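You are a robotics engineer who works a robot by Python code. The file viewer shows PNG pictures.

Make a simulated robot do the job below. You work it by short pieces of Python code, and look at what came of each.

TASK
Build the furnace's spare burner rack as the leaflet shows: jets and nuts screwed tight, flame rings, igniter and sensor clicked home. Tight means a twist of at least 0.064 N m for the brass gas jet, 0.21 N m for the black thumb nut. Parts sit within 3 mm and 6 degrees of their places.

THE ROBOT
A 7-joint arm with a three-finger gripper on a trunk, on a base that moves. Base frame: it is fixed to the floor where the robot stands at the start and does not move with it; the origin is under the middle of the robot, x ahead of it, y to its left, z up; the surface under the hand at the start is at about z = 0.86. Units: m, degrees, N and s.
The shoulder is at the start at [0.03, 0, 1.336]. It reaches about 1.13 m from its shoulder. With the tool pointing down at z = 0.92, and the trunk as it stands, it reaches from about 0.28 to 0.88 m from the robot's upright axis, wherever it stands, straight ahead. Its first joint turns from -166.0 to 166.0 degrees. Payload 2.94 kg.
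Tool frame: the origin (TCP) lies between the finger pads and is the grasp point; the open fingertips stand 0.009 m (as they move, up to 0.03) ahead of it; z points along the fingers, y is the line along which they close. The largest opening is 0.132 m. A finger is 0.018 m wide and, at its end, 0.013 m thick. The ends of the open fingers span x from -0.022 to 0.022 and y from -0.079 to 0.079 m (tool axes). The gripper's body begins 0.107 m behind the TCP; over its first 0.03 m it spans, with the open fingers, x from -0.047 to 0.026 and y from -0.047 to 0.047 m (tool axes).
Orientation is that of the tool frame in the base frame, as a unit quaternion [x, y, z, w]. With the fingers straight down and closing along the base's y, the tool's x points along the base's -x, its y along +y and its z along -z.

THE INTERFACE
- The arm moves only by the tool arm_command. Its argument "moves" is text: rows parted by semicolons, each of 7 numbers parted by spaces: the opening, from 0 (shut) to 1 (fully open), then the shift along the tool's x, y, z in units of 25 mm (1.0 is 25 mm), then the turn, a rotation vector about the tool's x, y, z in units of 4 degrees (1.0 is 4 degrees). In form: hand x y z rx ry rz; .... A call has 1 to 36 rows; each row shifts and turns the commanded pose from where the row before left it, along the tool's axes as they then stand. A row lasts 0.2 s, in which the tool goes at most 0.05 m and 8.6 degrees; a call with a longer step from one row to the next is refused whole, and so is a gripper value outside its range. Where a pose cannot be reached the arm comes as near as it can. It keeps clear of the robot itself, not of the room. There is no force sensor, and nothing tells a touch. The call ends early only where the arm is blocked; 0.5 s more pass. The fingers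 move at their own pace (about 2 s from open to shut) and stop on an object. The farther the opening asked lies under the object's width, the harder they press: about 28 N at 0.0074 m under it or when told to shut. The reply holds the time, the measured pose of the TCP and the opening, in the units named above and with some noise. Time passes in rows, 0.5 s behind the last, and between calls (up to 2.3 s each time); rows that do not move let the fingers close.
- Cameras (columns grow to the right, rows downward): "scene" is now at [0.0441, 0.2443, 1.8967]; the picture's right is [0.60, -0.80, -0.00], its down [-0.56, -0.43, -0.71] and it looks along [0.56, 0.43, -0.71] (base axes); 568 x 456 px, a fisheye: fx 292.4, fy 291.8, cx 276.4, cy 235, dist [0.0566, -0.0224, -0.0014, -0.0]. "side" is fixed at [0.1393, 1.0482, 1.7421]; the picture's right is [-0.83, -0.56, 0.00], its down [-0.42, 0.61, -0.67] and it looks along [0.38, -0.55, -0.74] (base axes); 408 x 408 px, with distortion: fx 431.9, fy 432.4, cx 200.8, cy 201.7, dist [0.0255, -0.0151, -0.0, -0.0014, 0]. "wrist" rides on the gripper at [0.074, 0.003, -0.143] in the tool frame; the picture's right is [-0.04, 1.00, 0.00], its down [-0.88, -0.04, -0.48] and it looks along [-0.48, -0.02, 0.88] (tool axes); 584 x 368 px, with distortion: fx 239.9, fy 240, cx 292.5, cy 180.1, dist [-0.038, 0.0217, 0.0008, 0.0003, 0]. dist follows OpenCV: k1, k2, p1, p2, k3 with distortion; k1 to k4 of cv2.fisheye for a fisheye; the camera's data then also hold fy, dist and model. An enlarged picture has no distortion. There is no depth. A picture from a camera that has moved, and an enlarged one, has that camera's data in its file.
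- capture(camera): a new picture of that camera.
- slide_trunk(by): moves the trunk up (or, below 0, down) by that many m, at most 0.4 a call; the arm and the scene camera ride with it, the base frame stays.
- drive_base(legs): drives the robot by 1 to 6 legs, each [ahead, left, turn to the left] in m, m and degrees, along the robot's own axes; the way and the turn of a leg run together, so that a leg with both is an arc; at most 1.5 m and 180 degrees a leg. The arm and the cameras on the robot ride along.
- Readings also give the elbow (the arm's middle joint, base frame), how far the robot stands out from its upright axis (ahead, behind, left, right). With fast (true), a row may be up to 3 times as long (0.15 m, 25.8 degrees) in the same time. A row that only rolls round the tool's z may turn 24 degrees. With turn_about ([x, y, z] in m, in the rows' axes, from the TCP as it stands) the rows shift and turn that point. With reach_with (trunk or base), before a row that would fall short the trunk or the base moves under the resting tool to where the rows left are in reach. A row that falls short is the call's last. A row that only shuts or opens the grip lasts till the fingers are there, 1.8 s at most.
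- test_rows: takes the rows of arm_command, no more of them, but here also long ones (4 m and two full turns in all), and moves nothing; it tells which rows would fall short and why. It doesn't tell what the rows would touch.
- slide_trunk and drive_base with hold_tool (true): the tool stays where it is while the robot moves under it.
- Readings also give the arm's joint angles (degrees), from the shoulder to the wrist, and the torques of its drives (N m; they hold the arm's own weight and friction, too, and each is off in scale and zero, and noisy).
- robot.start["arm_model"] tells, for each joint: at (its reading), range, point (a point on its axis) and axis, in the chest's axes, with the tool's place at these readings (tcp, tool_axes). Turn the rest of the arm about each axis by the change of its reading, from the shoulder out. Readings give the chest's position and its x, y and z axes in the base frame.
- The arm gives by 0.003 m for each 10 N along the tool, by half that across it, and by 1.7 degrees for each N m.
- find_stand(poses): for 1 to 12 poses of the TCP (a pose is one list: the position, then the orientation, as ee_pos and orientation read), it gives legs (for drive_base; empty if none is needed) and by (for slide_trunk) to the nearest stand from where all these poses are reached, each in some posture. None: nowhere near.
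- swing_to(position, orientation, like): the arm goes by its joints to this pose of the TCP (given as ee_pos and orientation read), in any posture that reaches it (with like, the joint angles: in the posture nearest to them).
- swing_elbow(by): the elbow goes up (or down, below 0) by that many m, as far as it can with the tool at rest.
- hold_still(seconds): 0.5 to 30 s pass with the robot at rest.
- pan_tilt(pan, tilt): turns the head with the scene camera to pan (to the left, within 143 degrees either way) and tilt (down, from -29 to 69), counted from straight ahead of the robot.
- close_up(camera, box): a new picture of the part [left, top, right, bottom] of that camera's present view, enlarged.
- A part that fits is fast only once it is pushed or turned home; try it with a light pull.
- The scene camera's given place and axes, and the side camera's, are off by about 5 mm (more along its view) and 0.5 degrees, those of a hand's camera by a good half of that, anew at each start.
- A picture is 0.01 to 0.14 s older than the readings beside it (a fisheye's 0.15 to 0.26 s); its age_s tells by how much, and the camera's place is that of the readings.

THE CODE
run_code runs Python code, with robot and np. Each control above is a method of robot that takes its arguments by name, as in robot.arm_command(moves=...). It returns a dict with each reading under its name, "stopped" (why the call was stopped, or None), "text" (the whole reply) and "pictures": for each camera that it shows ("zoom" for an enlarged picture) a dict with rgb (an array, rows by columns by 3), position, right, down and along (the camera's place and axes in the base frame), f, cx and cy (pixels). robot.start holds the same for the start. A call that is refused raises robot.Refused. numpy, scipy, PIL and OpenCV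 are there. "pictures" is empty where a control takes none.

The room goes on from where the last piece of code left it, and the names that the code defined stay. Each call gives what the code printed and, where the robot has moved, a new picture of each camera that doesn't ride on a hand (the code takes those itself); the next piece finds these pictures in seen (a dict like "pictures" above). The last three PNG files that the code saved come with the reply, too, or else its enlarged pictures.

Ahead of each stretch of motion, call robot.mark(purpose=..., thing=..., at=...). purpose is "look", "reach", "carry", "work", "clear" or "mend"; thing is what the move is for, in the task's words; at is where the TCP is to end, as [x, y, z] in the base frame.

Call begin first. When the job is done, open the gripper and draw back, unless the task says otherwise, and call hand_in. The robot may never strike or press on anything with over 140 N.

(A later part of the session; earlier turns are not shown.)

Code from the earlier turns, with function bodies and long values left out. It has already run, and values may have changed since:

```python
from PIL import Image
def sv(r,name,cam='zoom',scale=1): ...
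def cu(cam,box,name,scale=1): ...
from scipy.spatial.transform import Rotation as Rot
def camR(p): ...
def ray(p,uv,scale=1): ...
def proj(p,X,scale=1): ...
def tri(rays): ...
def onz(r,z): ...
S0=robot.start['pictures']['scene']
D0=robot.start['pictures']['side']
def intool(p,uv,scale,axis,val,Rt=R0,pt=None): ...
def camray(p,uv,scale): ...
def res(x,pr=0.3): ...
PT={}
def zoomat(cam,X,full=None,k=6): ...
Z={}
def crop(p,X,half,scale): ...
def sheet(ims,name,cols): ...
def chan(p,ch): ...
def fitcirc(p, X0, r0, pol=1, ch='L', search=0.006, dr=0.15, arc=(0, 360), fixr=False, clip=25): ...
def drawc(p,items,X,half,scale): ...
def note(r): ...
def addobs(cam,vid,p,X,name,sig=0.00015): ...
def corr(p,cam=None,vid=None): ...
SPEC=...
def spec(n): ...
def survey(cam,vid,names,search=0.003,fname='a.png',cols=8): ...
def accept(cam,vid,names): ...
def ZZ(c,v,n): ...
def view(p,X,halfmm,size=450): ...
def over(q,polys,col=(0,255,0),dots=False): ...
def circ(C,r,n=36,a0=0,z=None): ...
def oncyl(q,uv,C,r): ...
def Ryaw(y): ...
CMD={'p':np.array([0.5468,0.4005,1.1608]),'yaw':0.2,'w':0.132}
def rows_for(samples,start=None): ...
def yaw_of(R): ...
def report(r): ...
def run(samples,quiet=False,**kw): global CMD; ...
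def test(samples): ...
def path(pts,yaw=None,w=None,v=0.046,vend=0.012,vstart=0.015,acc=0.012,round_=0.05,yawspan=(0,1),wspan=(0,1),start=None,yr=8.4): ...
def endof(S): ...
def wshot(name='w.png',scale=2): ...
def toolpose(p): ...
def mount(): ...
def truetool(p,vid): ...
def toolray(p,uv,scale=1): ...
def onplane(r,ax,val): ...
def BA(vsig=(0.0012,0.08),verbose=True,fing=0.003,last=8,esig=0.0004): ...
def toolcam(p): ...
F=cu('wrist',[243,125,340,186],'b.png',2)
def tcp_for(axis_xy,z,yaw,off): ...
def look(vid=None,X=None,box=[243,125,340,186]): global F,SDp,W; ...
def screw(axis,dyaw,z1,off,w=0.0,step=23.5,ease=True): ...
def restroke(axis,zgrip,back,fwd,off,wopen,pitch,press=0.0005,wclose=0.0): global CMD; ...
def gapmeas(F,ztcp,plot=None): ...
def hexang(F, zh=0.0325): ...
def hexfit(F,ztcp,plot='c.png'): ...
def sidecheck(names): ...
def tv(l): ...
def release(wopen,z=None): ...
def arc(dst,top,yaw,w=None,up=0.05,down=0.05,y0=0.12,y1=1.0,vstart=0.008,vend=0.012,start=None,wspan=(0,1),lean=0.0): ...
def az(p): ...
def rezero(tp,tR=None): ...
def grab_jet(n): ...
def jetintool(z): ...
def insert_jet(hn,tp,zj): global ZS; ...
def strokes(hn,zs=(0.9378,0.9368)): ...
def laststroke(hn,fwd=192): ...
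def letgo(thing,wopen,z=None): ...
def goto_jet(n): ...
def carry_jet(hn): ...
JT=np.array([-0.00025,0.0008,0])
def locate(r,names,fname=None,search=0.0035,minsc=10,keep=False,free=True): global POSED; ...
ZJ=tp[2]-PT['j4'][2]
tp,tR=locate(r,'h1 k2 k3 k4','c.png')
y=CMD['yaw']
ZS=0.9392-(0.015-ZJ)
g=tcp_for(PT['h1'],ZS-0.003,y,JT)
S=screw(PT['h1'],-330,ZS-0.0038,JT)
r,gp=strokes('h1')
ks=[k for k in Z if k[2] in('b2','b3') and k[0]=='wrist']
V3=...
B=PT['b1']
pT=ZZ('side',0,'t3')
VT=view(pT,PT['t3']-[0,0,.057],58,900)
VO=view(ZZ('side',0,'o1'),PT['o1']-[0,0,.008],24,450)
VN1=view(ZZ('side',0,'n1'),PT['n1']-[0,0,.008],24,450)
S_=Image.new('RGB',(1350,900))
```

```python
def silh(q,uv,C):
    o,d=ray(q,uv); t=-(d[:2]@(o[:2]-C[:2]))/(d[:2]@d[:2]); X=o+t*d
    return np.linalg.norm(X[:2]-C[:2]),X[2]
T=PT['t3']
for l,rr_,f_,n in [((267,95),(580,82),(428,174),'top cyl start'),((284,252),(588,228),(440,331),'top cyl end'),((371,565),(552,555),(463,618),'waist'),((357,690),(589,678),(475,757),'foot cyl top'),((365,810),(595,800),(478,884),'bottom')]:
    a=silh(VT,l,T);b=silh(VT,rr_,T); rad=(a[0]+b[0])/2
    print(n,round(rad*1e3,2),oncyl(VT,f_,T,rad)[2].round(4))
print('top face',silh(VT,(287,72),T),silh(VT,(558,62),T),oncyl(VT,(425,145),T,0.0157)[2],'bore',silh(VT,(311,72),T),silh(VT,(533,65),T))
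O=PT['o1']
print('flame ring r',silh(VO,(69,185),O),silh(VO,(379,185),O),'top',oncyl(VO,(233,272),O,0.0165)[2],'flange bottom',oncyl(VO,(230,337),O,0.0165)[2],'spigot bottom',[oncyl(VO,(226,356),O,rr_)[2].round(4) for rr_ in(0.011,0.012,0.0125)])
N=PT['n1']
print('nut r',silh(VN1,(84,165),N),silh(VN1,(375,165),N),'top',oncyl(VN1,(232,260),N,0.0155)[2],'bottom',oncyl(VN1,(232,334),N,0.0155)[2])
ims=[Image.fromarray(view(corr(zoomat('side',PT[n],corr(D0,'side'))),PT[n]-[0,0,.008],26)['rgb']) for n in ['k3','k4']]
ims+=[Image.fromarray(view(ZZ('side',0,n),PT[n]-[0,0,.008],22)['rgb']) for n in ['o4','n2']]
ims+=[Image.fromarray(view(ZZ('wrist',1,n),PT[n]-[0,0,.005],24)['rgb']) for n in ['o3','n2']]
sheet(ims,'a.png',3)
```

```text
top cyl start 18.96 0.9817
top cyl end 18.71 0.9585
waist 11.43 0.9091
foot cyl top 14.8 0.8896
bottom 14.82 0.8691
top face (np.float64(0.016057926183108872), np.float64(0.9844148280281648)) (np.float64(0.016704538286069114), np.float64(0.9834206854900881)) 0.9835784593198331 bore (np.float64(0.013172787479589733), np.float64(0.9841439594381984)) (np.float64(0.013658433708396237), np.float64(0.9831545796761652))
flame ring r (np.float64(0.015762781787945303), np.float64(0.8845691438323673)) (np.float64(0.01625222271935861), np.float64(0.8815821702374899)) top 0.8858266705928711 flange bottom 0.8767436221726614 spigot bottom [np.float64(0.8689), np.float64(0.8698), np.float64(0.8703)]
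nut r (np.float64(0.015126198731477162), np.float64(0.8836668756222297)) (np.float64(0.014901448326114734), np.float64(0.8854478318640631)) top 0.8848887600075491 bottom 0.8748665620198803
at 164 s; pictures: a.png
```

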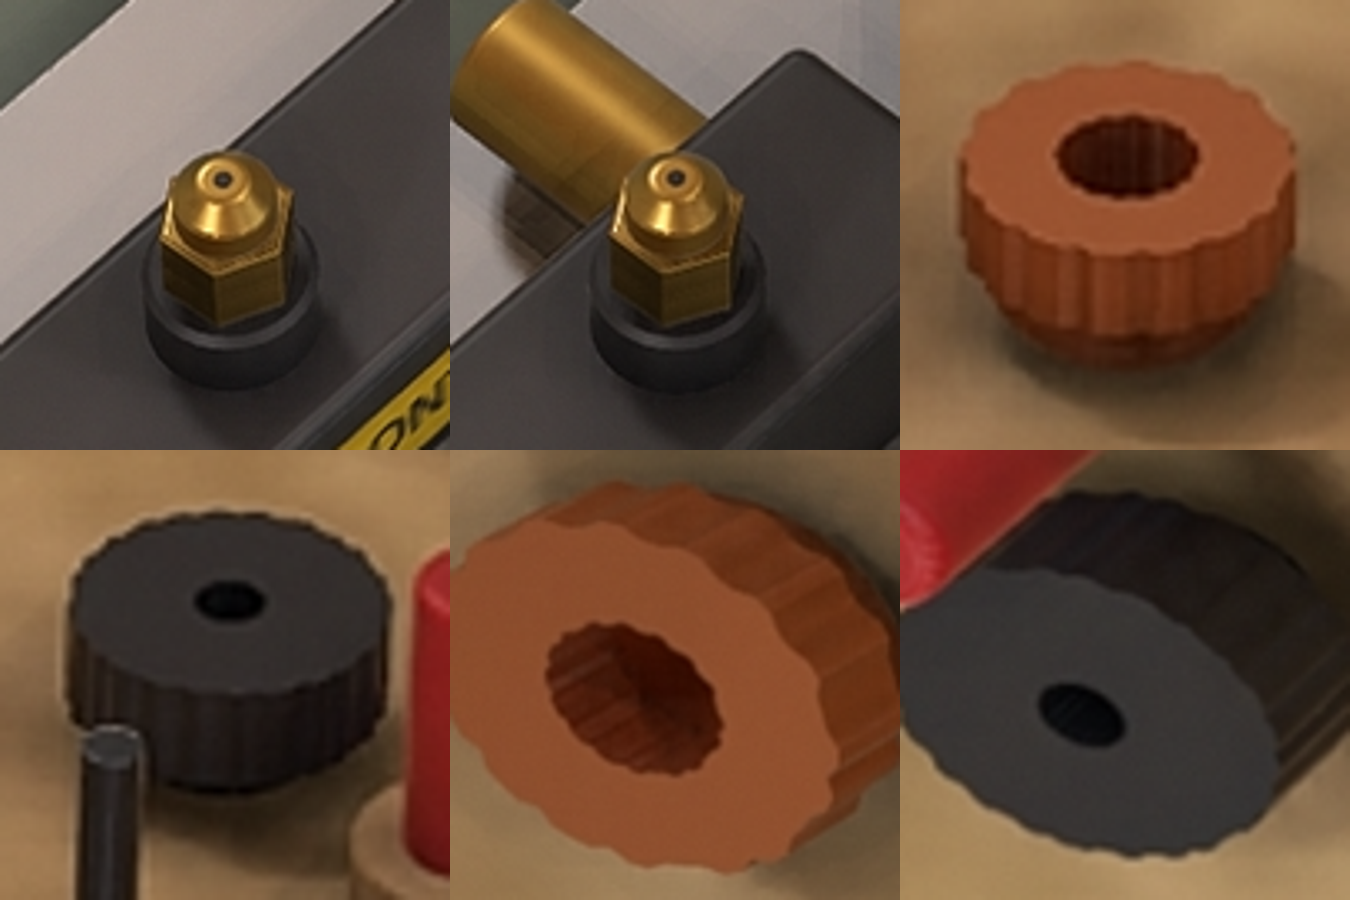

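```python
ZB=0.869
ax=(PT['h1']-PT['h4']); ax[2]=0; ax/=np.linalg.norm(ax); fr=np.array([-ax[1],ax[0],0]); RCEN=np.mean([PT[f'h{i}'] for i in (1,2,3,4)],0)
YR=np.degrees(np.arctan2(ax[1],ax[0])); print(YR,RCEN)
def rk(a,f,z): return np.r_[(RCEN+ax*a+fr*f)[:2],z]
PT['s1']=rk(0.168,-0.012,1.0297); PT['s2']=rk(-0.168,-0.012,1.0297)
# leaflet: top corners from two views
L1=tri([ray(corr(S0,'scene',0),(263,201)),ray(corr(seen['scene'],'scene'),(304,235))]); L2=tri([ray(corr(S0,'scene',0),(354,231)),ray(corr(D0,'side'),(93,107))]); print(L1,L2)
for n,uv,z in [('ig',(472,289),.91),('se',(518,234),.91)]: pass
Vig=[view(ZZ(*k),PT[k[2]]-[0,0,.005],42) for k in [('side',0,'ig'),('wrist',0,'ig'),('scene',1,'ig'),('side',0,'se'),('wrist',0,'se'),('scene',1,'se')]]
sheet([Image.fromarray(q['rgb']) for q in Vig],'a.png',3)
```

```text
81.1881460829859 [0.4937 0.678  0.902 ]
(array([0.8478, 0.9313, 1.053 ]), [3.1, 3.1]) (array([0.8441, 0.4805, 1.1254]), [2.2, 2.2])
at 164 s; pictures: a.png
```

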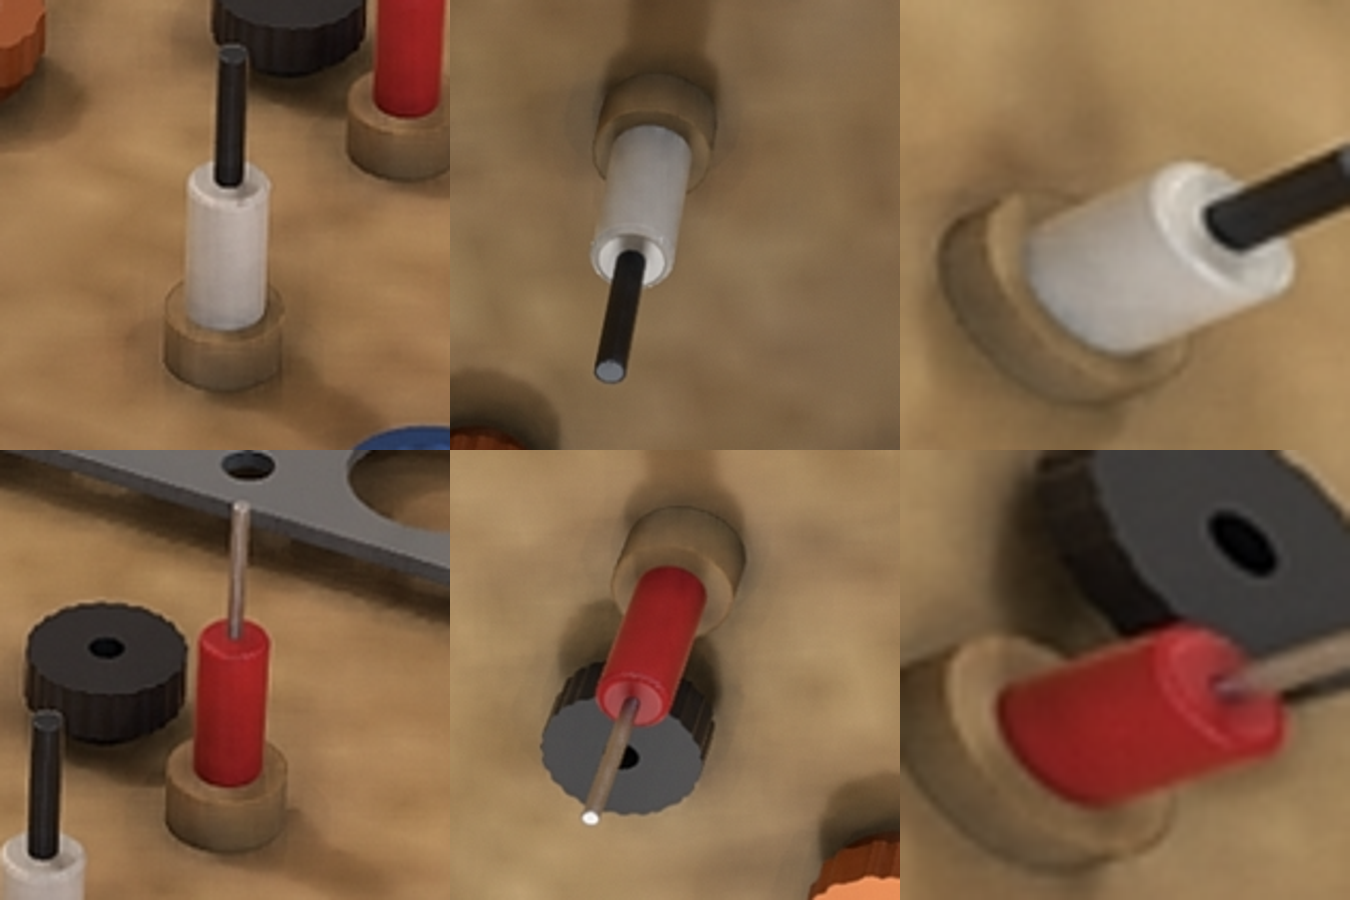

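```python
def tv2(V,l): return tri([ray(V[i],(u-450*(i%3),v-450*(i//3))) for i,u,v in l])
igt=tv2(Vig,[(0,233,52),(1,610,371)]); set_=tv2(Vig,[(3,241,505),(4,591,818)]); print(igt,set_)
print('body top',tv2(Vig,[(0,229,179),(1,631,258),(2,1225,225)]),tv2(Vig,[(3,234,635),(4,632,701),(5,1222,688)]))
PT['igt']=igt[0]; PT['set']=set_[0]
for V,C,l,r_,bt,hb in [(Vig[0],igt[0],(187,200),(269,200),(226,329),(222,390)),(Vig[3],set_[0],(198,200),(269,200),(228,336),(226,402))]:
    rad=(silh(V,l,C)[0]+silh(V,r_,C)[0])/2; print('radius',rad,'body bottom',oncyl(V,bt,C,rad)[2],'holder foot',oncyl(V,hb,C,0.0115)[2])
OB={}  # name: ('c',x,y,r,ztop) or ('b',centre,yaw,half)
for n,r_,z in [('b',.017,.881),('t',.019,.984),('o',.016,.885),('n',.015,.884)]:
    for i in (1,2,3,4):
        if f'{n}{i}' in PT: OB[f'{n}{i}']=('c',*PT[f'{n}{i}'][:2],r_,z)
for i in (1,2,3,4): OB[f'hold{i}']=('c',*PT[f'j{i}'][:2],.0105,.879); OB[f'k{i}']=('c',*PT[f'h{i}'][:2],.0081,.921)
OB['ig']=('c',*PT['igt'][:2],.0075,.914);OB['igpin']=('c',*PT['igt'][:2],.0025,PT['igt'][2]);OB['se']=('c',*PT['set'][:2],.0065,.914);OB['sepin']=('c',*PT['set'][:2],.002,PT['set'][2])
OB['ighold']=('c',*PT['igt'][:2],.0115,.88);OB['sehold']=('c',*PT['set'][:2],.0115,.88)
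for s_,a_ in (('s1',.168),('s2',-.168)):
    OB[s_]=('c',*PT[s_][:2],.003,1.030); OB[s_+'post']=('c',*PT[s_][:2],.008,1.002); OB[s_+'pad']=('b',rk(a_,-0.001,1.002),YR,(.0095,.025,.002))
OB['manifold']=('b',rk(0,0,.879),YR,(.14,.0175,.015))
OB['plate']=('b',np.array([0.748,-0.139,.876]),5.4,(.18,.027,.008))
OB['leaflet']=('l',)
def tipz(w): return -0.1112+np.sqrt(0.06**2-(w/2+0.0124-0.0323)**2)+0.0816
def boxpts(x0,x1,y0,y1,z0,z1,d=0.006):
    g=np.stack(np.meshgrid(*[np.linspace(a,b,max(2,int(abs(b-a)/d)+1)) for a,b in((x0,x1),(y0,y1),(z0,z1))]),-1).reshape(-1,3); return g
def handpts(w):
    t=tipz(w); P=[]
    for sg,xh in ((1,.022),(-1,.009)):
        P.append(boxpts(-xh,xh,sg*w/2,sg*(w/2+.013),t-.022,t,.004))
        P.append(boxpts(-xh-.003,xh+.003,sg*w/2,sg*(w/2+.0215),t-.09,t-.022))
        for u in np.linspace(0,1,8):
            yc=(w/2+.0124)*(1-u)+.0323*u; zc=(t-.0816)*(1-u)-.1112*u
            P.append(boxpts(-xh,xh,sg*(yc-.01),sg*(yc+.01),zc-.003,zc+.003))
    P.append(boxpts(-.047,.026,-.048,.048,-.104,-.2,.012)); P.append(boxpts(.058,.102,-.016,.024,-.123,-.167,.011))
    return np.vstack(P)
def sdf(o,X):
    if o[0]=='c':
        d=np.c_[np.hypot(X[:,0]-o[1],X[:,1]-o[2])-o[3],X[:,2]-o[4]]
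    elif o[0]=='b':
        d=np.abs(Rot.from_euler('z',-o[2],degrees=True).apply(X-o[1]))-o[3]
    else:
        u=np.array([-.1415,.99,0]); n=np.array([.99,.1415,0]); q=X-[.702,.4615,.86]; a=q@u; b=q@n; z=q[:,2]
        d=np.c_[np.abs(a-.21)-.212,(-b*.266+z*.143)/.302,z-.266,b-.30]
    return np.linalg.norm(np.maximum(d,0),axis=1)+np.minimum(d.max(1),0)
def clear(S,held=None,skip='',start=None,show=4):
    c=start or CMD; L=[(c['p'],c['yaw'],c['w'])]+list(S); best={}
    for i in range(len(L)-1):
        for u in (0.33,0.66,1):
            p=L[i][0]*(1-u)+L[i+1][0]*u; y=L[i][1]*(1-u)+L[i+1][1]*u; w=max(L[i+1][2],held[0] if held else 0)
            P=handpts(w)
            if held: P=np.vstack([P,held[1]])
            X=P@Ryaw(y).T+p
            for n,o in OB.items():
                if n in skip.split(): continue
                if o[0]=='c' and np.hypot(p[0]-o[1],p[1]-o[2])>0.17: continue
                d=sdf(o,X).min()
                if d<best.get(n,(9,))[0]: best[n]=(d,i)
    out=sorted(best.items(),key=lambda kv:kv[1][0])[:show]
    print('clearance mm:',[(n,round(d*1e3,1),i) for n,(d,i) in out]); return out[0][1][0]
def cylpts(r,z0,z1,y=0): 
    return np.vstack([circ([0,y,z],r,16) for z in np.linspace(z0,z1,max(2,int((z1-z0)/.008)+1))])
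def transit(dst,yaw,w=None,top=1.085,up=None,down=None,via=None,vstart=0.009,vend=0.012,y0=0.08,y1=1.0,r0=0.06,r1=0.06,wspan=(0,1)):
    a=np.array(CMD['p']); dst=np.array(dst,float)
    pts=[np.r_[a[:2],up or top]]+([np.array(v,float) for v in via] if via else [])+[np.r_[dst[:2],down or top],dst]
    rr=[r0]+[0.1]*(len(via) if via else 0)+[r1]
    return path(pts,yaw=yaw,w=w,vstart=vstart,vend=vend,round_=rr,yawspan=(y0,y1),wspan=wspan)
BT=np.array([0,0.00024,0])
CMD_=dict(CMD); CMD['w']=0.028
S=transit(tcp_for(PT['b1'],0.935,88,BT),88,0.05,up=1.09,down=1.04,via=[[0.575,0.52,1.07]],wspan=(0.3,1),r1=0.09); clear(S,skip='k1 manifold'); print(len(S)); CMD=CMD_
```

```text
(array([0.7609, 0.0428, 0.9353]), [0.2, 0.2]) (array([ 0.7681, -0.0317,  0.9352]), [0.0, 0.0])
body top (array([0.761 , 0.0427, 0.908 ]), [0.2, 0.4, 0.4]) (array([ 0.7681, -0.0318,  0.9081]), [0.1, 0.1, 0.1])
radius 0.0074537569764814736 body bottom 0.8806962093033087 holder foot 0.8700019484472907
radius 0.006373780411611393 body bottom 0.8805498012189105 holder foot 0.8698379344797283
clearance mm: [('s1pad', np.float64(14.1), 2), ('s1post', np.float64(16.1), 2), ('s1', np.float64(19.0), 0), ('b1', np.float64(25.1), 17)]
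18
at 164 s; pictures: none, as the robot has not moved
```

```python
def go(S,purpose,thing,held=None,skip='',minc=0.004,**kw):
    c=clear(S,held,skip); assert c>minc,'too close'
    robot.mark(purpose=purpose,thing=thing,at=[round(float(v),4) for v in S[-1][0]])
    return run(S,**kw)
def descend(g,yaw=None,w=None,vend=0.005,vstart=0.01,acc=0.008,v=0.03,frac=0.45):
    a=CMD['p']; return path([np.r_[g[:2],a[2]-(a[2]-g[2])*frac],g],yaw=yaw,w=w,vend=vend,vstart=vstart,acc=acc,v=v,round_=0.012)
def inhand(z,r0,pol,ch,y=0.0002,box=None,search=0.003,arcs=(0,360),name='b.png',half=0.03):
    global F
    t,Rm=mount(); W=robot.capture(camera='wrist')['pictures']['wrist']; u,v=proj(toolcam(W),[0,0,z])[0]
    k=half*240/np.linalg.norm(np.array([0,0,z])-t)
    F=robot.close_up(camera='wrist',box=box or [int(u-k*1.587),int(v-k),int(u+k*1.587),int(v+k)])['pictures']['zoom']
    q=toolcam(F); C,rr,sc=fitcirc(q,[0,y,z],r0,pol,ch,search=search,dr=0.03,arc=arcs)
    im=over(q,[circ(C,rr,72)],dots=True); im.resize((1168,744),Image.LANCZOS).save(name)
    print('in hand',(C*1000).round(2),'r',round(rr*1e3,2),'score',round(sc)); return C
letgo('brass gas jet',0.028)
S=transit(tcp_for(PT['b1'],0.935,88,BT),88,0.05,up=1.09,down=1.04,via=[[0.575,0.52,1.07]],wspan=(0.3,1),r1=0.09)
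r=go(S,'reach','blue ring',skip='k1 manifold')
tp,tR=locate(r,'b1 o1 o2 n1 b2 t1 t2','c.png'); rezero(tp)
g=tcp_for(PT['b1'],0.9018,88,BT)
r=go(descend(g)+[(g,88,0.0)],'reach','blue ring',skip='b1',minc=0.003,held=(0.034,np.zeros((0,3))))
tp,tR=locate(r,'o1 o2 n1 b2'); ZH=tp[2]-0.881
C=inhand(ZH,0.017,-1,'b')
```

```text
clearance mm: [('s1pad', np.float64(14.1), 2), ('s1post', np.float64(16.1), 2), ('s1', np.float64(19.0), 0), ('b1', np.float64(25.1), 17)]
t=168.4 stop=None ee=[0.6262, 0.3095, 0.9364] d_mm=[ 1.9 -1.   1.4] dyaw=0.46 tilt=[-0.17 -0.32] w=0.0495 q=[-4.5, 29.8, 37.9, 90.8, -0.5, 21.5, -83.4] tq=[-1.16, -37.87, -15.83, -7.93, -0.14, -0.23, -0.05]
locate ['b1', 'o1', 'o2'] tcp [0.6258 0.3089 0.9353] -cmd [ 1.57 -1.62  0.29] dyaw 0.47 tilt [-0.25 -0.43] res [0.08 0.06 0.01]
clearance mm: [('hold2', np.float64(11.9), 2), ('hold1', np.float64(18.5), 2), ('o1', np.float64(60.4), 2), ('hold3', np.float64(77.2), 2)]
t=170.3 stop=None ee=[0.6248, 0.3113, 0.903] d_mm=[0.5 0.8 1.2] dyaw=0.38 tilt=[-0.17 -0.32] w=0.0331 q=[-4.7, 33.4, 39.0, 88.5, -0.7, 19.0, -82.8] tq=[-1.26, -37.13, -15.32, -8.73, -0.16, -0.2, 0.06]
locate ['o1', 'o2'] tcp [0.6242 0.3105 0.9019] -cmd [-0.03 -0.02  0.14] dyaw 0.38 tilt [-0.31 -0.42] res [0.01 0.01]
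in hand [ 0.02  0.2  20.94] r 17.05 score 31
at 170 s; pictures: scene, side, c.png, b.png
```

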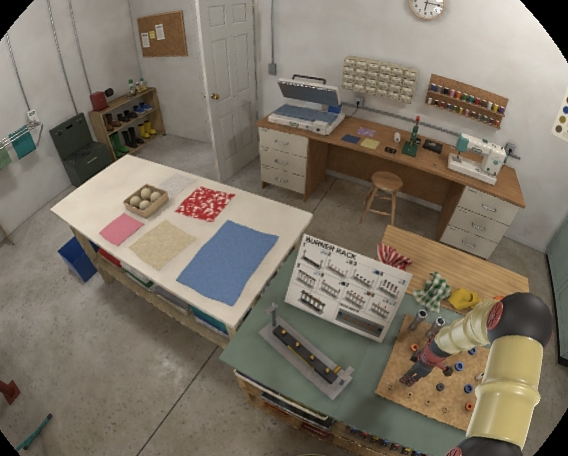

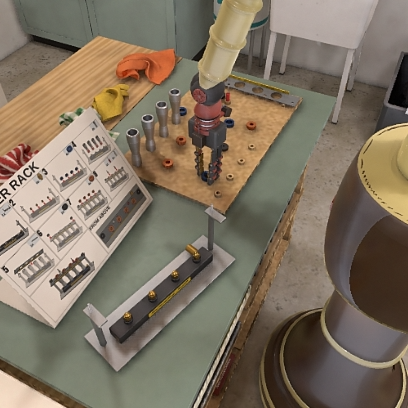

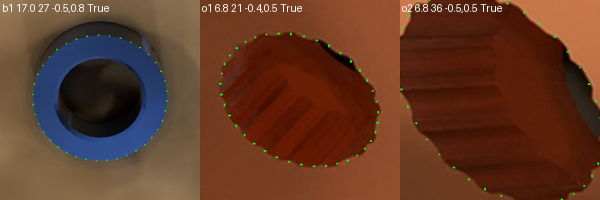

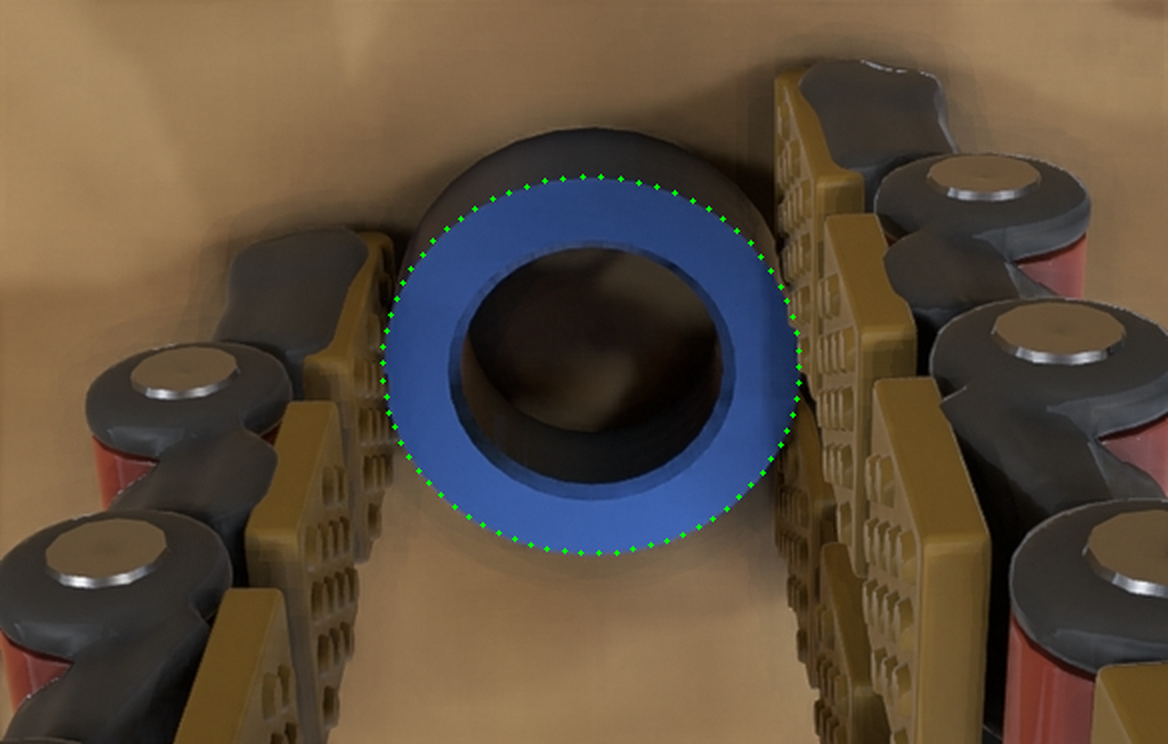

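```python
CMD['yaw']+=0.15
del OB['b1']
RING=(0.033,cylpts(0.017,0.021,0.033))
hov=tcp_for(PT['h1'],0.966,YR,C)
S=transit(hov,YR,0.0,up=1.03,down=1.07,via=[[0.575,0.52,1.06]],r0=0.07,r1=0.06)
r=go(S,'carry','blue ring',RING)
tp,tR=locate(r,'k2 k3 k4','c.png')
C=inhand(ZH,0.017,-1,'b')
print('ring - boss',(tp+tR@np.r_[C[:2],ZH+0.012]-PT['h1'])*1000)
```

```text
clearance mm: [('k1', np.float64(14.8), 16), ('hold2', np.float64(18.8), 0), ('hold1', np.float64(26.9), 0), ('s1pad', np.float64(28.5), 16)]
t=174.2 stop=None ee=[0.5101, 0.7838, 0.9657] d_mm=[ 0.1  2.1 -0.3] dyaw=0.21 tilt=[-0.16  0.01] w=0.0331 q=[-51.4, 40.7, 29.0, 73.3, 0.1, 36.6, -29.8] tq=[-0.24, -46.43, -18.53, -11.49, -0.02, -0.28, -0.1]
locate ['k2'] tcp [0.509  0.7836 0.9657] -cmd [-0.97  1.9  -0.33] dyaw 0.13 tilt [-0.07 -0.13] res [0.02]
in hand [ 0.13 -0.47 20.94] r 16.85 score 5
ring - boss [-0.3707  1.618  30.674 ]
at 174 s; pictures: scene, side, c.png, b.png
```

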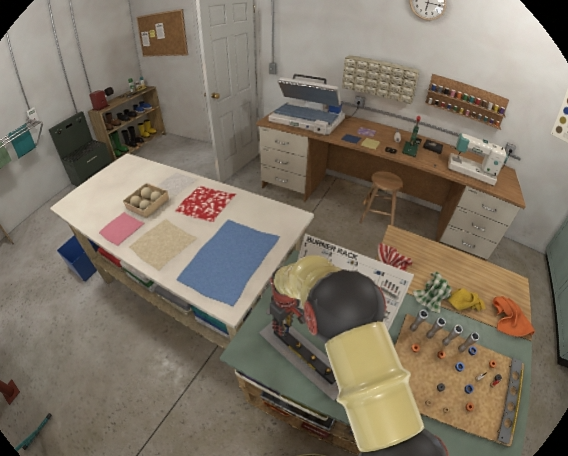

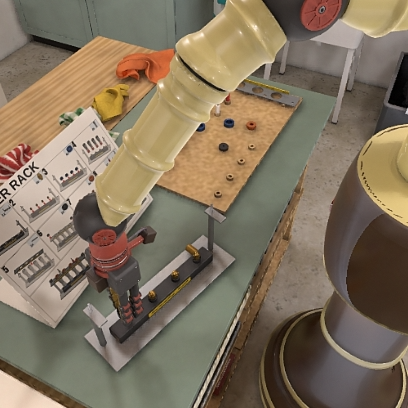

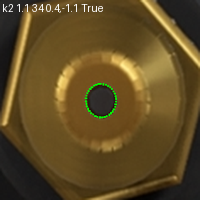

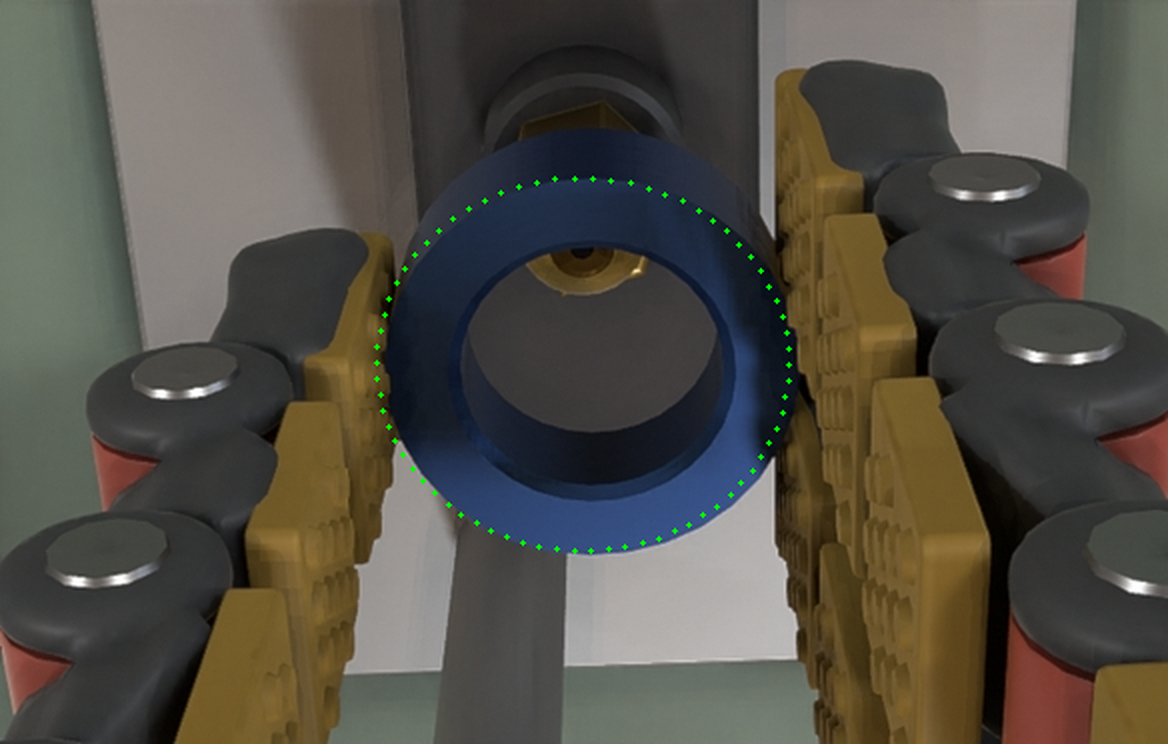

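```python
C=np.array([0.00002,0.0002,ZH])
print('jet seen',onz(ray(POSED(F),(582,252),2),PT['k1'][2])-PT['k1'])
rezero(tp)
ZM=0.8935
g=tcp_for(PT['h1'],ZM+0.012+ZH-0.001,YR,C)
S=descend(g,vend=0.003,vstart=0.006,acc=0.004,v=0.012,frac=0.25)
r=go(S,'carry','blue ring',skip='k1 manifold',held=RING)
tp,tR=locate(r,'k2 k3',free=False); print('ring bottom z',tp[2]-ZH-0.012)
inhand(ZH,0.017,-1,'B')
SDp=corr(zoomat('side',PT['h1'],corr(D0,'side'))); Image.fromarray(SDp['rgb']).resize((816,816),Image.LANCZOS).save('a.png')
```

```text
jet seen [-0.0002  0.0007  0.    ]
clearance mm: [('s1', np.float64(13.0), 4), ('s1pad', np.float64(26.3), 4), ('s1post', np.float64(28.6), 4), ('k2', np.float64(39.8), 4)]
t=175.4 stop=None ee=[0.5098, 0.7807, 0.9269] d_mm=[-0.2 -1.   1.5] dyaw=0.21 tilt=[-0.16  0.01] w=0.0331 q=[-51.1, 44.4, 29.8, 71.3, 0.2, 34.1, -30.2] tq=[1.75, -43.78, -16.74, -10.41, -0.4, -0.42, 0.08]
locate ['k2'] tcp [0.5099 0.7811 0.926 ] -cmd [-0.11 -0.61  0.57] dyaw 0.14 tilt [-0.17 -0.17] res [0.02]
ring bottom z 0.8930674168695671
in hand [-0.07  0.15 20.94] r 16.99 score 22
at 175 s; pictures: scene, side, b.png, a.png
```

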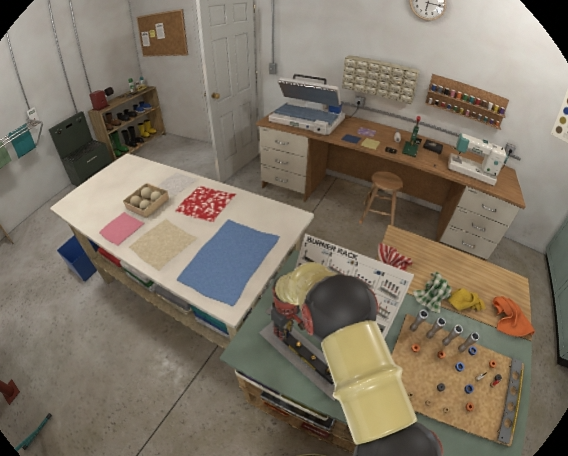

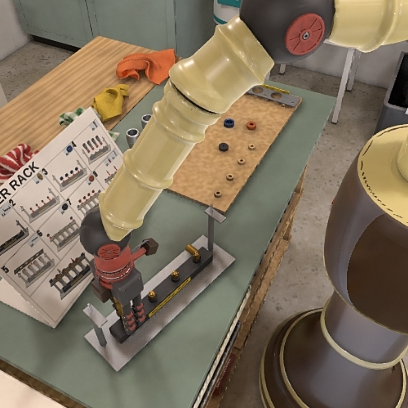

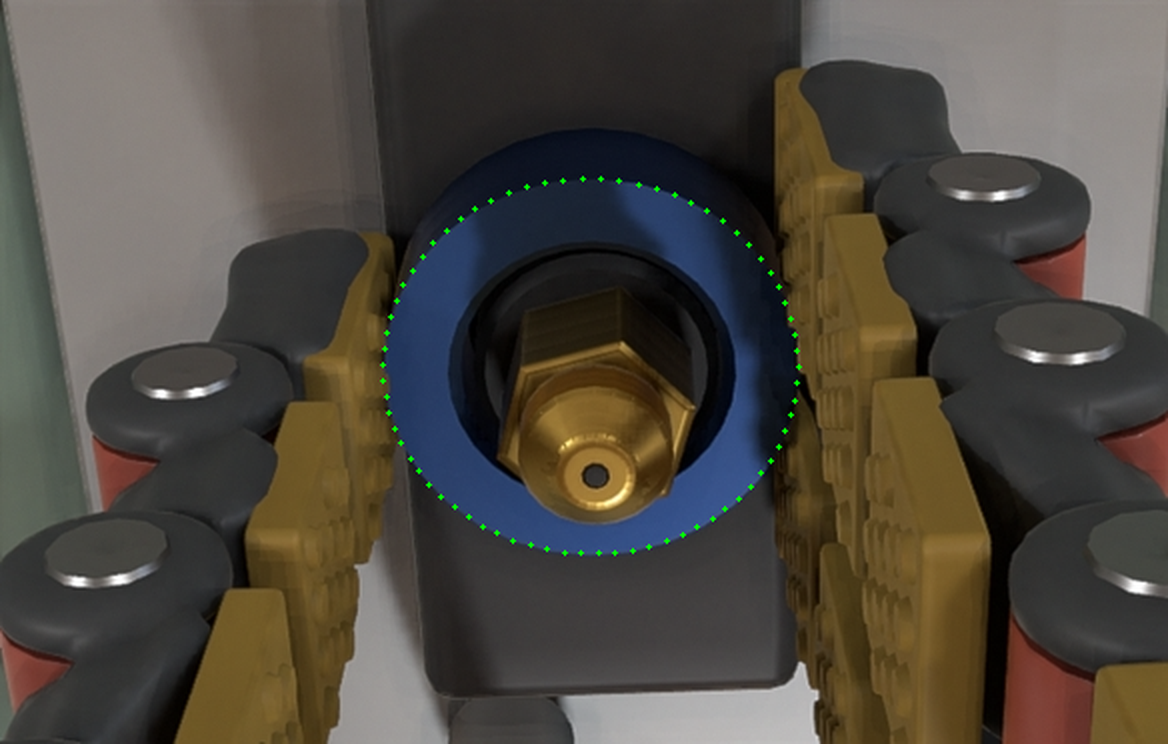

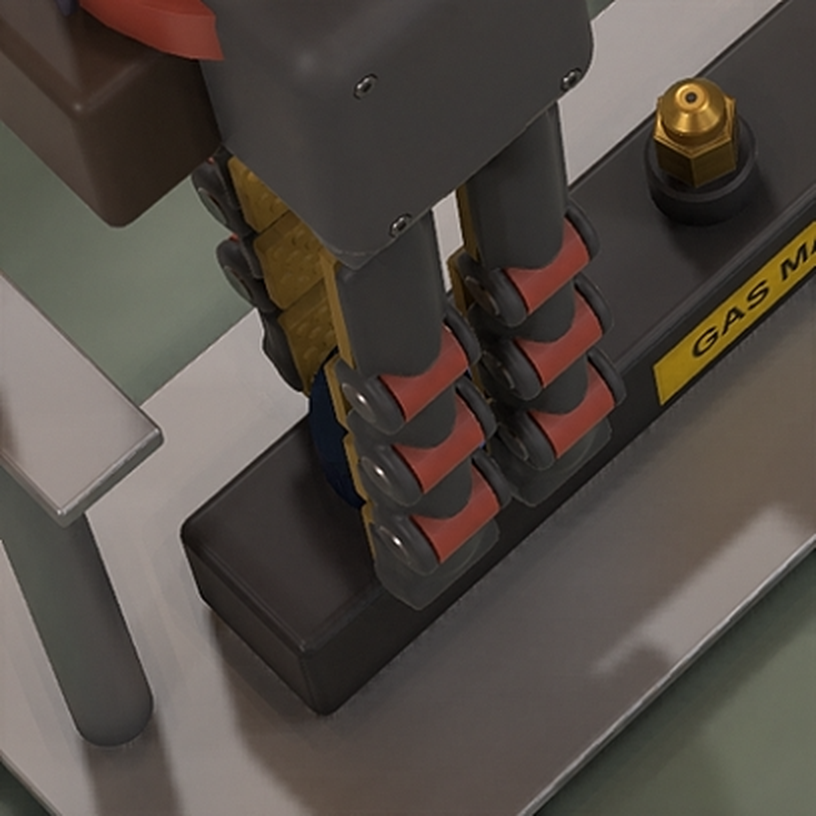

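```python
SPEC['b']=(0.017,-1,'B')
def fetch_ring(n,yaw,refs,via,down=1.04,r1=0.09,wo=0.048,skip0=''):
    global ZH,C
    letgo('blue ring',wo)
    S=transit(tcp_for(PT[n],0.935,yaw,BT),yaw,wo,up=1.08,down=down,via=via,r1=r1,r0=0.06)
    r=go(S,'reach','blue ring',skip='manifold '+skip0)
    tp,tR=locate(r,n+' '+refs,'c.png'); rezero(tp)
    g=tcp_for(PT[n],0.9018,yaw,BT)
    r=go(descend(g)+[(g,yaw,0.0)],'reach','blue ring',skip=n,minc=0.003,held=(0.034,np.zeros((0,3))))
    assert 0.031<r['width']<0.035
    tp,tR=locate(r,refs); ZH=tp[2]-0.881
    C=inhand(ZH,0.017,-1,'B'); del OB[n]
def bring_ring(i,via,up=1.03,r0=0.07):
    hov=tcp_for(PT[f'h{i}'],0.964,YR,C)
    S=transit(hov,YR,0.0,up=up,down=1.06 if i<4 else 1.09,via=via,r0=r0,r1=0.07 if i<4 else 0.05)
    r=go(S,'carry','blue ring',RING)
    tp,tR=locate(r,' '.join(f'k{j}' for j in (1,2,3,4) if j!=i),'c.png')
    inhand(ZH,0.017,-1,'B'); print('ring - boss',(tp+tR@np.r_[C[:2],ZH+0.012]-PT[f'h{i}'])*1000)
    return tp,tR
OB['r1']=('c',*PT['h1'][:2],.017,.906)
fetch_ring('b2',88,'b3 b4 o2 o4 n2 o3 n1',[[0.60,0.52,1.07]],skip0='r1 k1')
tp,tR=bring_ring(2,[[0.59,0.50,1.06]])
SDp=corr(zoomat('side',PT['h1'],corr(D0,'side'))); q=SDp; Cc,rr,sc=fitcirc(q,np.r_[PT['h1'][:2],0.9055],0.017,-1,'B',search=0.003,dr=0.03); print('ring1',(Cc-PT['h1'])*1000,rr,sc)
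over(q,[circ(Cc,rr,48)],dots=True).resize((816,816),Image.LANCZOS).save('a.png')
```

```text
clearance mm: [('s1', np.float64(13.7), 0), ('t4', np.float64(17.6), 21), ('b2', np.float64(24.7), 21), ('s1pad', np.float64(28.5), 0)]
t=181.4 stop=None ee=[0.7702, 0.1323, 0.9346] d_mm=[ 0.9 -3.  -0.4] dyaw=-0.11 tilt=[-0.24 -0.08] w=0.0478 q=[11.5, 46.9, 28.2, 66.6, -0.1, 38.1, -99.1] tq=[-0.93, -49.0, -18.32, -12.19, -0.21, -0.19, 0.07]
locate ['b2', 'b3', 'b4', 'o2', 'o3', 'n1'] tcp [0.7703 0.1316 0.9343] -cmd [ 1.04 -3.7  -0.68] dyaw -0.19 tilt [-0.16 -0.2 ] res [0.09 0.1  0.1  0.16 0.04 0.08]
clearance mm: [('t4', np.float64(17.5), 0), ('b3', np.float64(34.9), 2), ('b4', np.float64(39.7), 2), ('t3', np.float64(39.8), 2)]
t=184.2 stop=None ee=[0.7695, 0.1365, 0.9027] d_mm=[0.2 1.2 0.9] dyaw=0.38 tilt=[-0.41 -0.08] w=0.0327 q=[11.1, 51.1, 26.0, 67.0, -0.2, 35.9, -99.1] tq=[-2.76, -46.45, -18.15, -11.32, 0.02, -0.14, -0.06]
locate ['b3', 'b4', 'o2', 'o3', 'n1'] tcp [0.7684 0.137  0.9021] -cmd [-0.84  1.7   0.3 ] dyaw 0.31 tilt [-0.41 -0.19] res [0.11 0.14 0.15 0.04 0.07]
in hand [ 0.85  0.16 21.1 ] r 16.95 score 27
clearance mm: [('k2', np.float64(12.8), 19), ('t4', np.float64(23.4), 0), ('manifold', np.float64(37.0), 19), ('b3', np.float64(40.1), 0)]
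t=189.5 stop=None ee=[0.4992, 0.7159, 0.9649] d_mm=[-0.1  2.5  0.9] dyaw=-0.11 tilt=[-0.19 -0.31] w=0.0327 q=[-48.1, 34.3, 32.6, 82.5, 0.0, 30.6, -32.9] tq=[-1.39, -41.36, -17.6, -11.19, -0.16, -0.09, 0.11]
locate ['k1', 'k3'] tcp [0.4982 0.7155 0.9636] -cmd [-1.08  2.08 -0.36] dyaw -0.06 tilt [-0.16 -0.34] res [0.09 0.11]
in hand [ 0.82  0.15 21.1 ] r 16.96 score 24
ring - boss [-1.1772  1.8816 28.5079]
ring1 [ 0.1553 -1.0421  3.4513] 0.016961075429219315 25.39199122892924
at 189 s; pictures: scene, side, c.png, b.png, a.png
```

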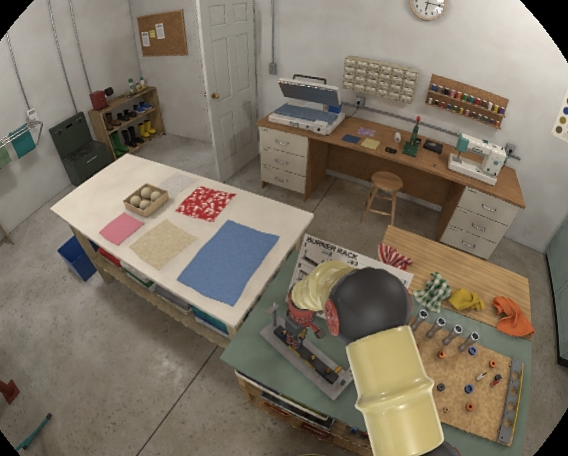

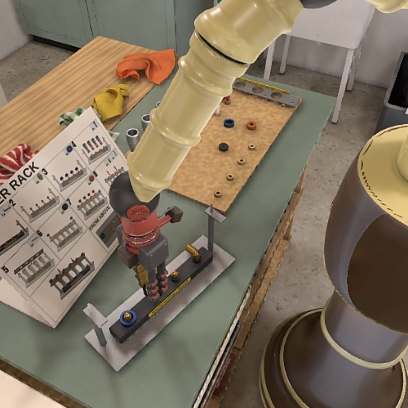

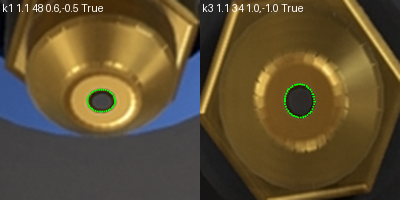

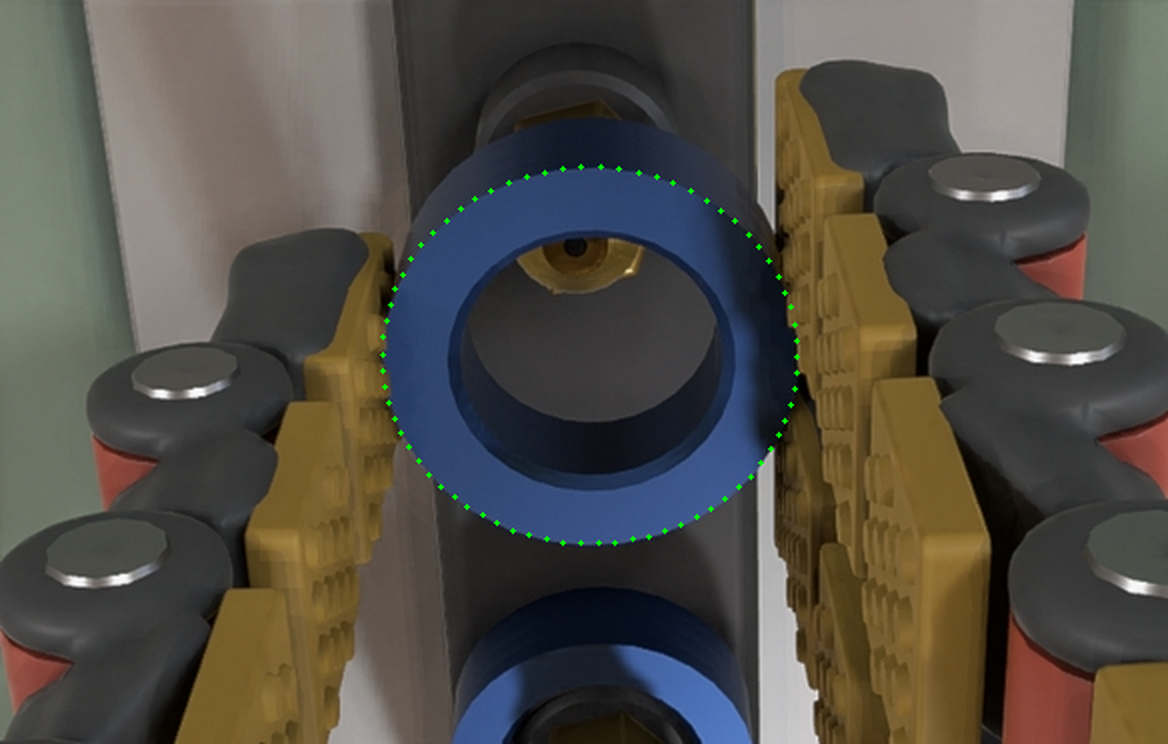

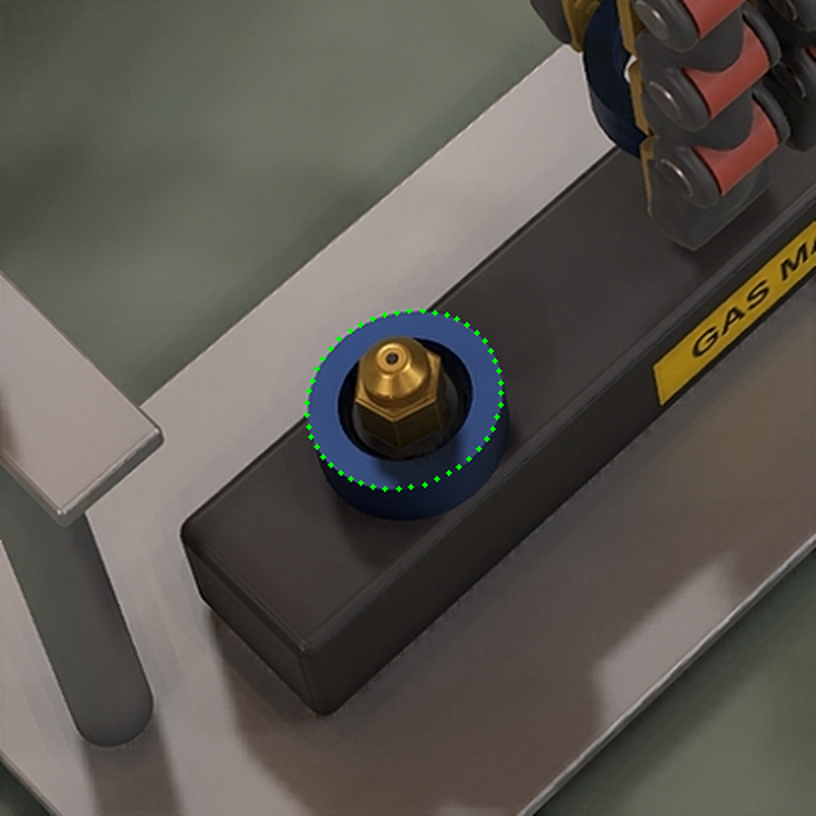

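```python
def rezero(tp,k=0.75):
    e=np.array(tp)-CMD['p']; a=np.radians(az(tp)); t=np.array([-np.sin(a),np.cos(a),0])
    CMD['p']=CMD['p']+e-(1-k)*t*(e@t)
def set_ring(i,tp):
    rezero(tp); g=tcp_for(PT[f'h{i}'],ZM+0.012+ZH-0.001,YR,C)
    S=descend(g,vend=0.003,vstart=0.006,acc=0.004,v=0.012,frac=0.25)
    r=go(S,'carry','blue ring',skip=f'k{i} manifold',held=RING)
    tp,tR=locate(r,'k1 k2 k3 k4',free=False); print('ring bottom z',tp[2]-ZH-0.012,'off axis',(tp+tR@C-PT[f'h{i}'])[:2]*1000)
    inhand(ZH,0.017,-1,'B',name='d.png'); OB[f'r{i}']=('c',*PT[f'h{i}'][:2],.017,.906)
    assert tp[2]-ZH-0.012<0.8955
set_ring(2,tp)
fetch_ring('b3',88,'b4 o2 o4 n2 o3 n1 ps1 ps2',[[0.585,0.50,1.07]],skip0='r2 k2',down=1.06,r1=0.08)
tp,tR=bring_ring(3,[[0.585,0.50,1.06]])
```

```text
clearance mm: [('r1', np.float64(32.2), 4), ('k1', np.float64(39.0), 4), ('k3', np.float64(40.6), 4), ('s1pad', np.float64(79.9), 4)]
t=190.7 stop=None ee=[0.4986, 0.7133, 0.9263] d_mm=[-0.7 -0.1  0.7] dyaw=-0.11 tilt=[-0.1  -0.24] w=0.0327 q=[-48.1, 37.8, 33.6, 80.6, -0.2, 27.8, -32.8] tq=[-1.79, -41.0, -16.58, -9.08, 0.09, 0.09, 0.0]
locate ['k1', 'k2', 'k3'] tcp [0.4986 0.7134 0.9259] -cmd [-0.65  0.05  0.34] dyaw -0.12 tilt [-0.02 -0.35] res [0.09 0.01 0.07]
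ring bottom z 0.8928377730985013 off axis [-0.6555 -0.0769]
in hand [ 0.83  0.15 21.1 ] r 16.96 score 21
clearance mm: [('igpin', np.float64(15.6), 21), ('ig', np.float64(16.6), 21), ('b3', np.float64(24.7), 21), ('o3', np.float64(24.7), 21)]
t=197.1 stop=None ee=[0.7025, 0.067, 0.9348] d_mm=[ 1.1 -0.3 -0.2] dyaw=0.22 tilt=[-0.24 -0.08] w=0.0474 q=[18.5, 40.9, 31.6, 74.7, -0.1, 32.6, -106.4] tq=[-0.96, -45.18, -18.02, -10.91, -0.19, -0.34, 0.02]
locate ['b3', 'b4', 'o2', 'o4', 'n2', 'o3'] tcp [0.7029 0.0666 0.9348] -cmd [ 1.45 -0.75 -0.25] dyaw 0.13 tilt [-0.16 -0.16] res [0.03 0.22 0.05 0.01 0.13 0.06]
clearance mm: [('ig', np.float64(10.1), 0), ('o3', np.float64(10.4), 2), ('igpin', np.float64(14.4), 0), ('ighold', np.float64(15.1), 2)]
t=199.2 stop=None ee=[0.7023, 0.0681, 0.9027] d_mm=[0.9 0.8 0.9] dyaw=0.22 tilt=[-0.16  0.  ] w=0.0327 q=[18.5, 45.2, 30.0, 74.6, 0.0, 30.2, -106.5] tq=[-0.34, -45.17, -16.67, -10.38, -0.1, -0.05, -0.01]
locate ['b4', 'o4', 'o3'] tcp [0.7014 0.0676 0.9022] -cmd [-0.05  0.27  0.39] dyaw 0.13 tilt [-0.26 -0.1 ] res [0.13 0.08 0.06]
in hand [ 0.32  0.19 21.19] r 16.95 score 29
clearance mm: [('k3', np.float64(13.1), 19), ('ig', np.float64(17.1), 0), ('o3', np.float64(18.9), 0), ('ighold', np.float64(22.1), 0)]
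t=204.3 stop=None ee=[0.4876, 0.6445, 0.9653] d_mm=[-0.9  0.8  1.3] dyaw=0.54 tilt=[-0.32  0.02] w=0.0327 q=[-44.0, 27.9, 36.4, 90.9, 0.4, 24.7, -37.7] tq=[0.06, -38.91, -16.93, -9.07, -0.19, -0.12, -0.15]
locate ['k1', 'k2', 'k4'] tcp [0.4861 0.6442 0.9634] -cmd [-2.46  0.59 -0.64] dyaw 0.26 tilt [-0.29 -0.25] res [0.1  0.07 0.09]
in hand [ 0.26  0.18 21.19] r 16.95 score 23
ring - boss [-2.6222  0.4394 28.1292]
at 204 s; pictures: scene, side, d.png, c.png, b.png
```

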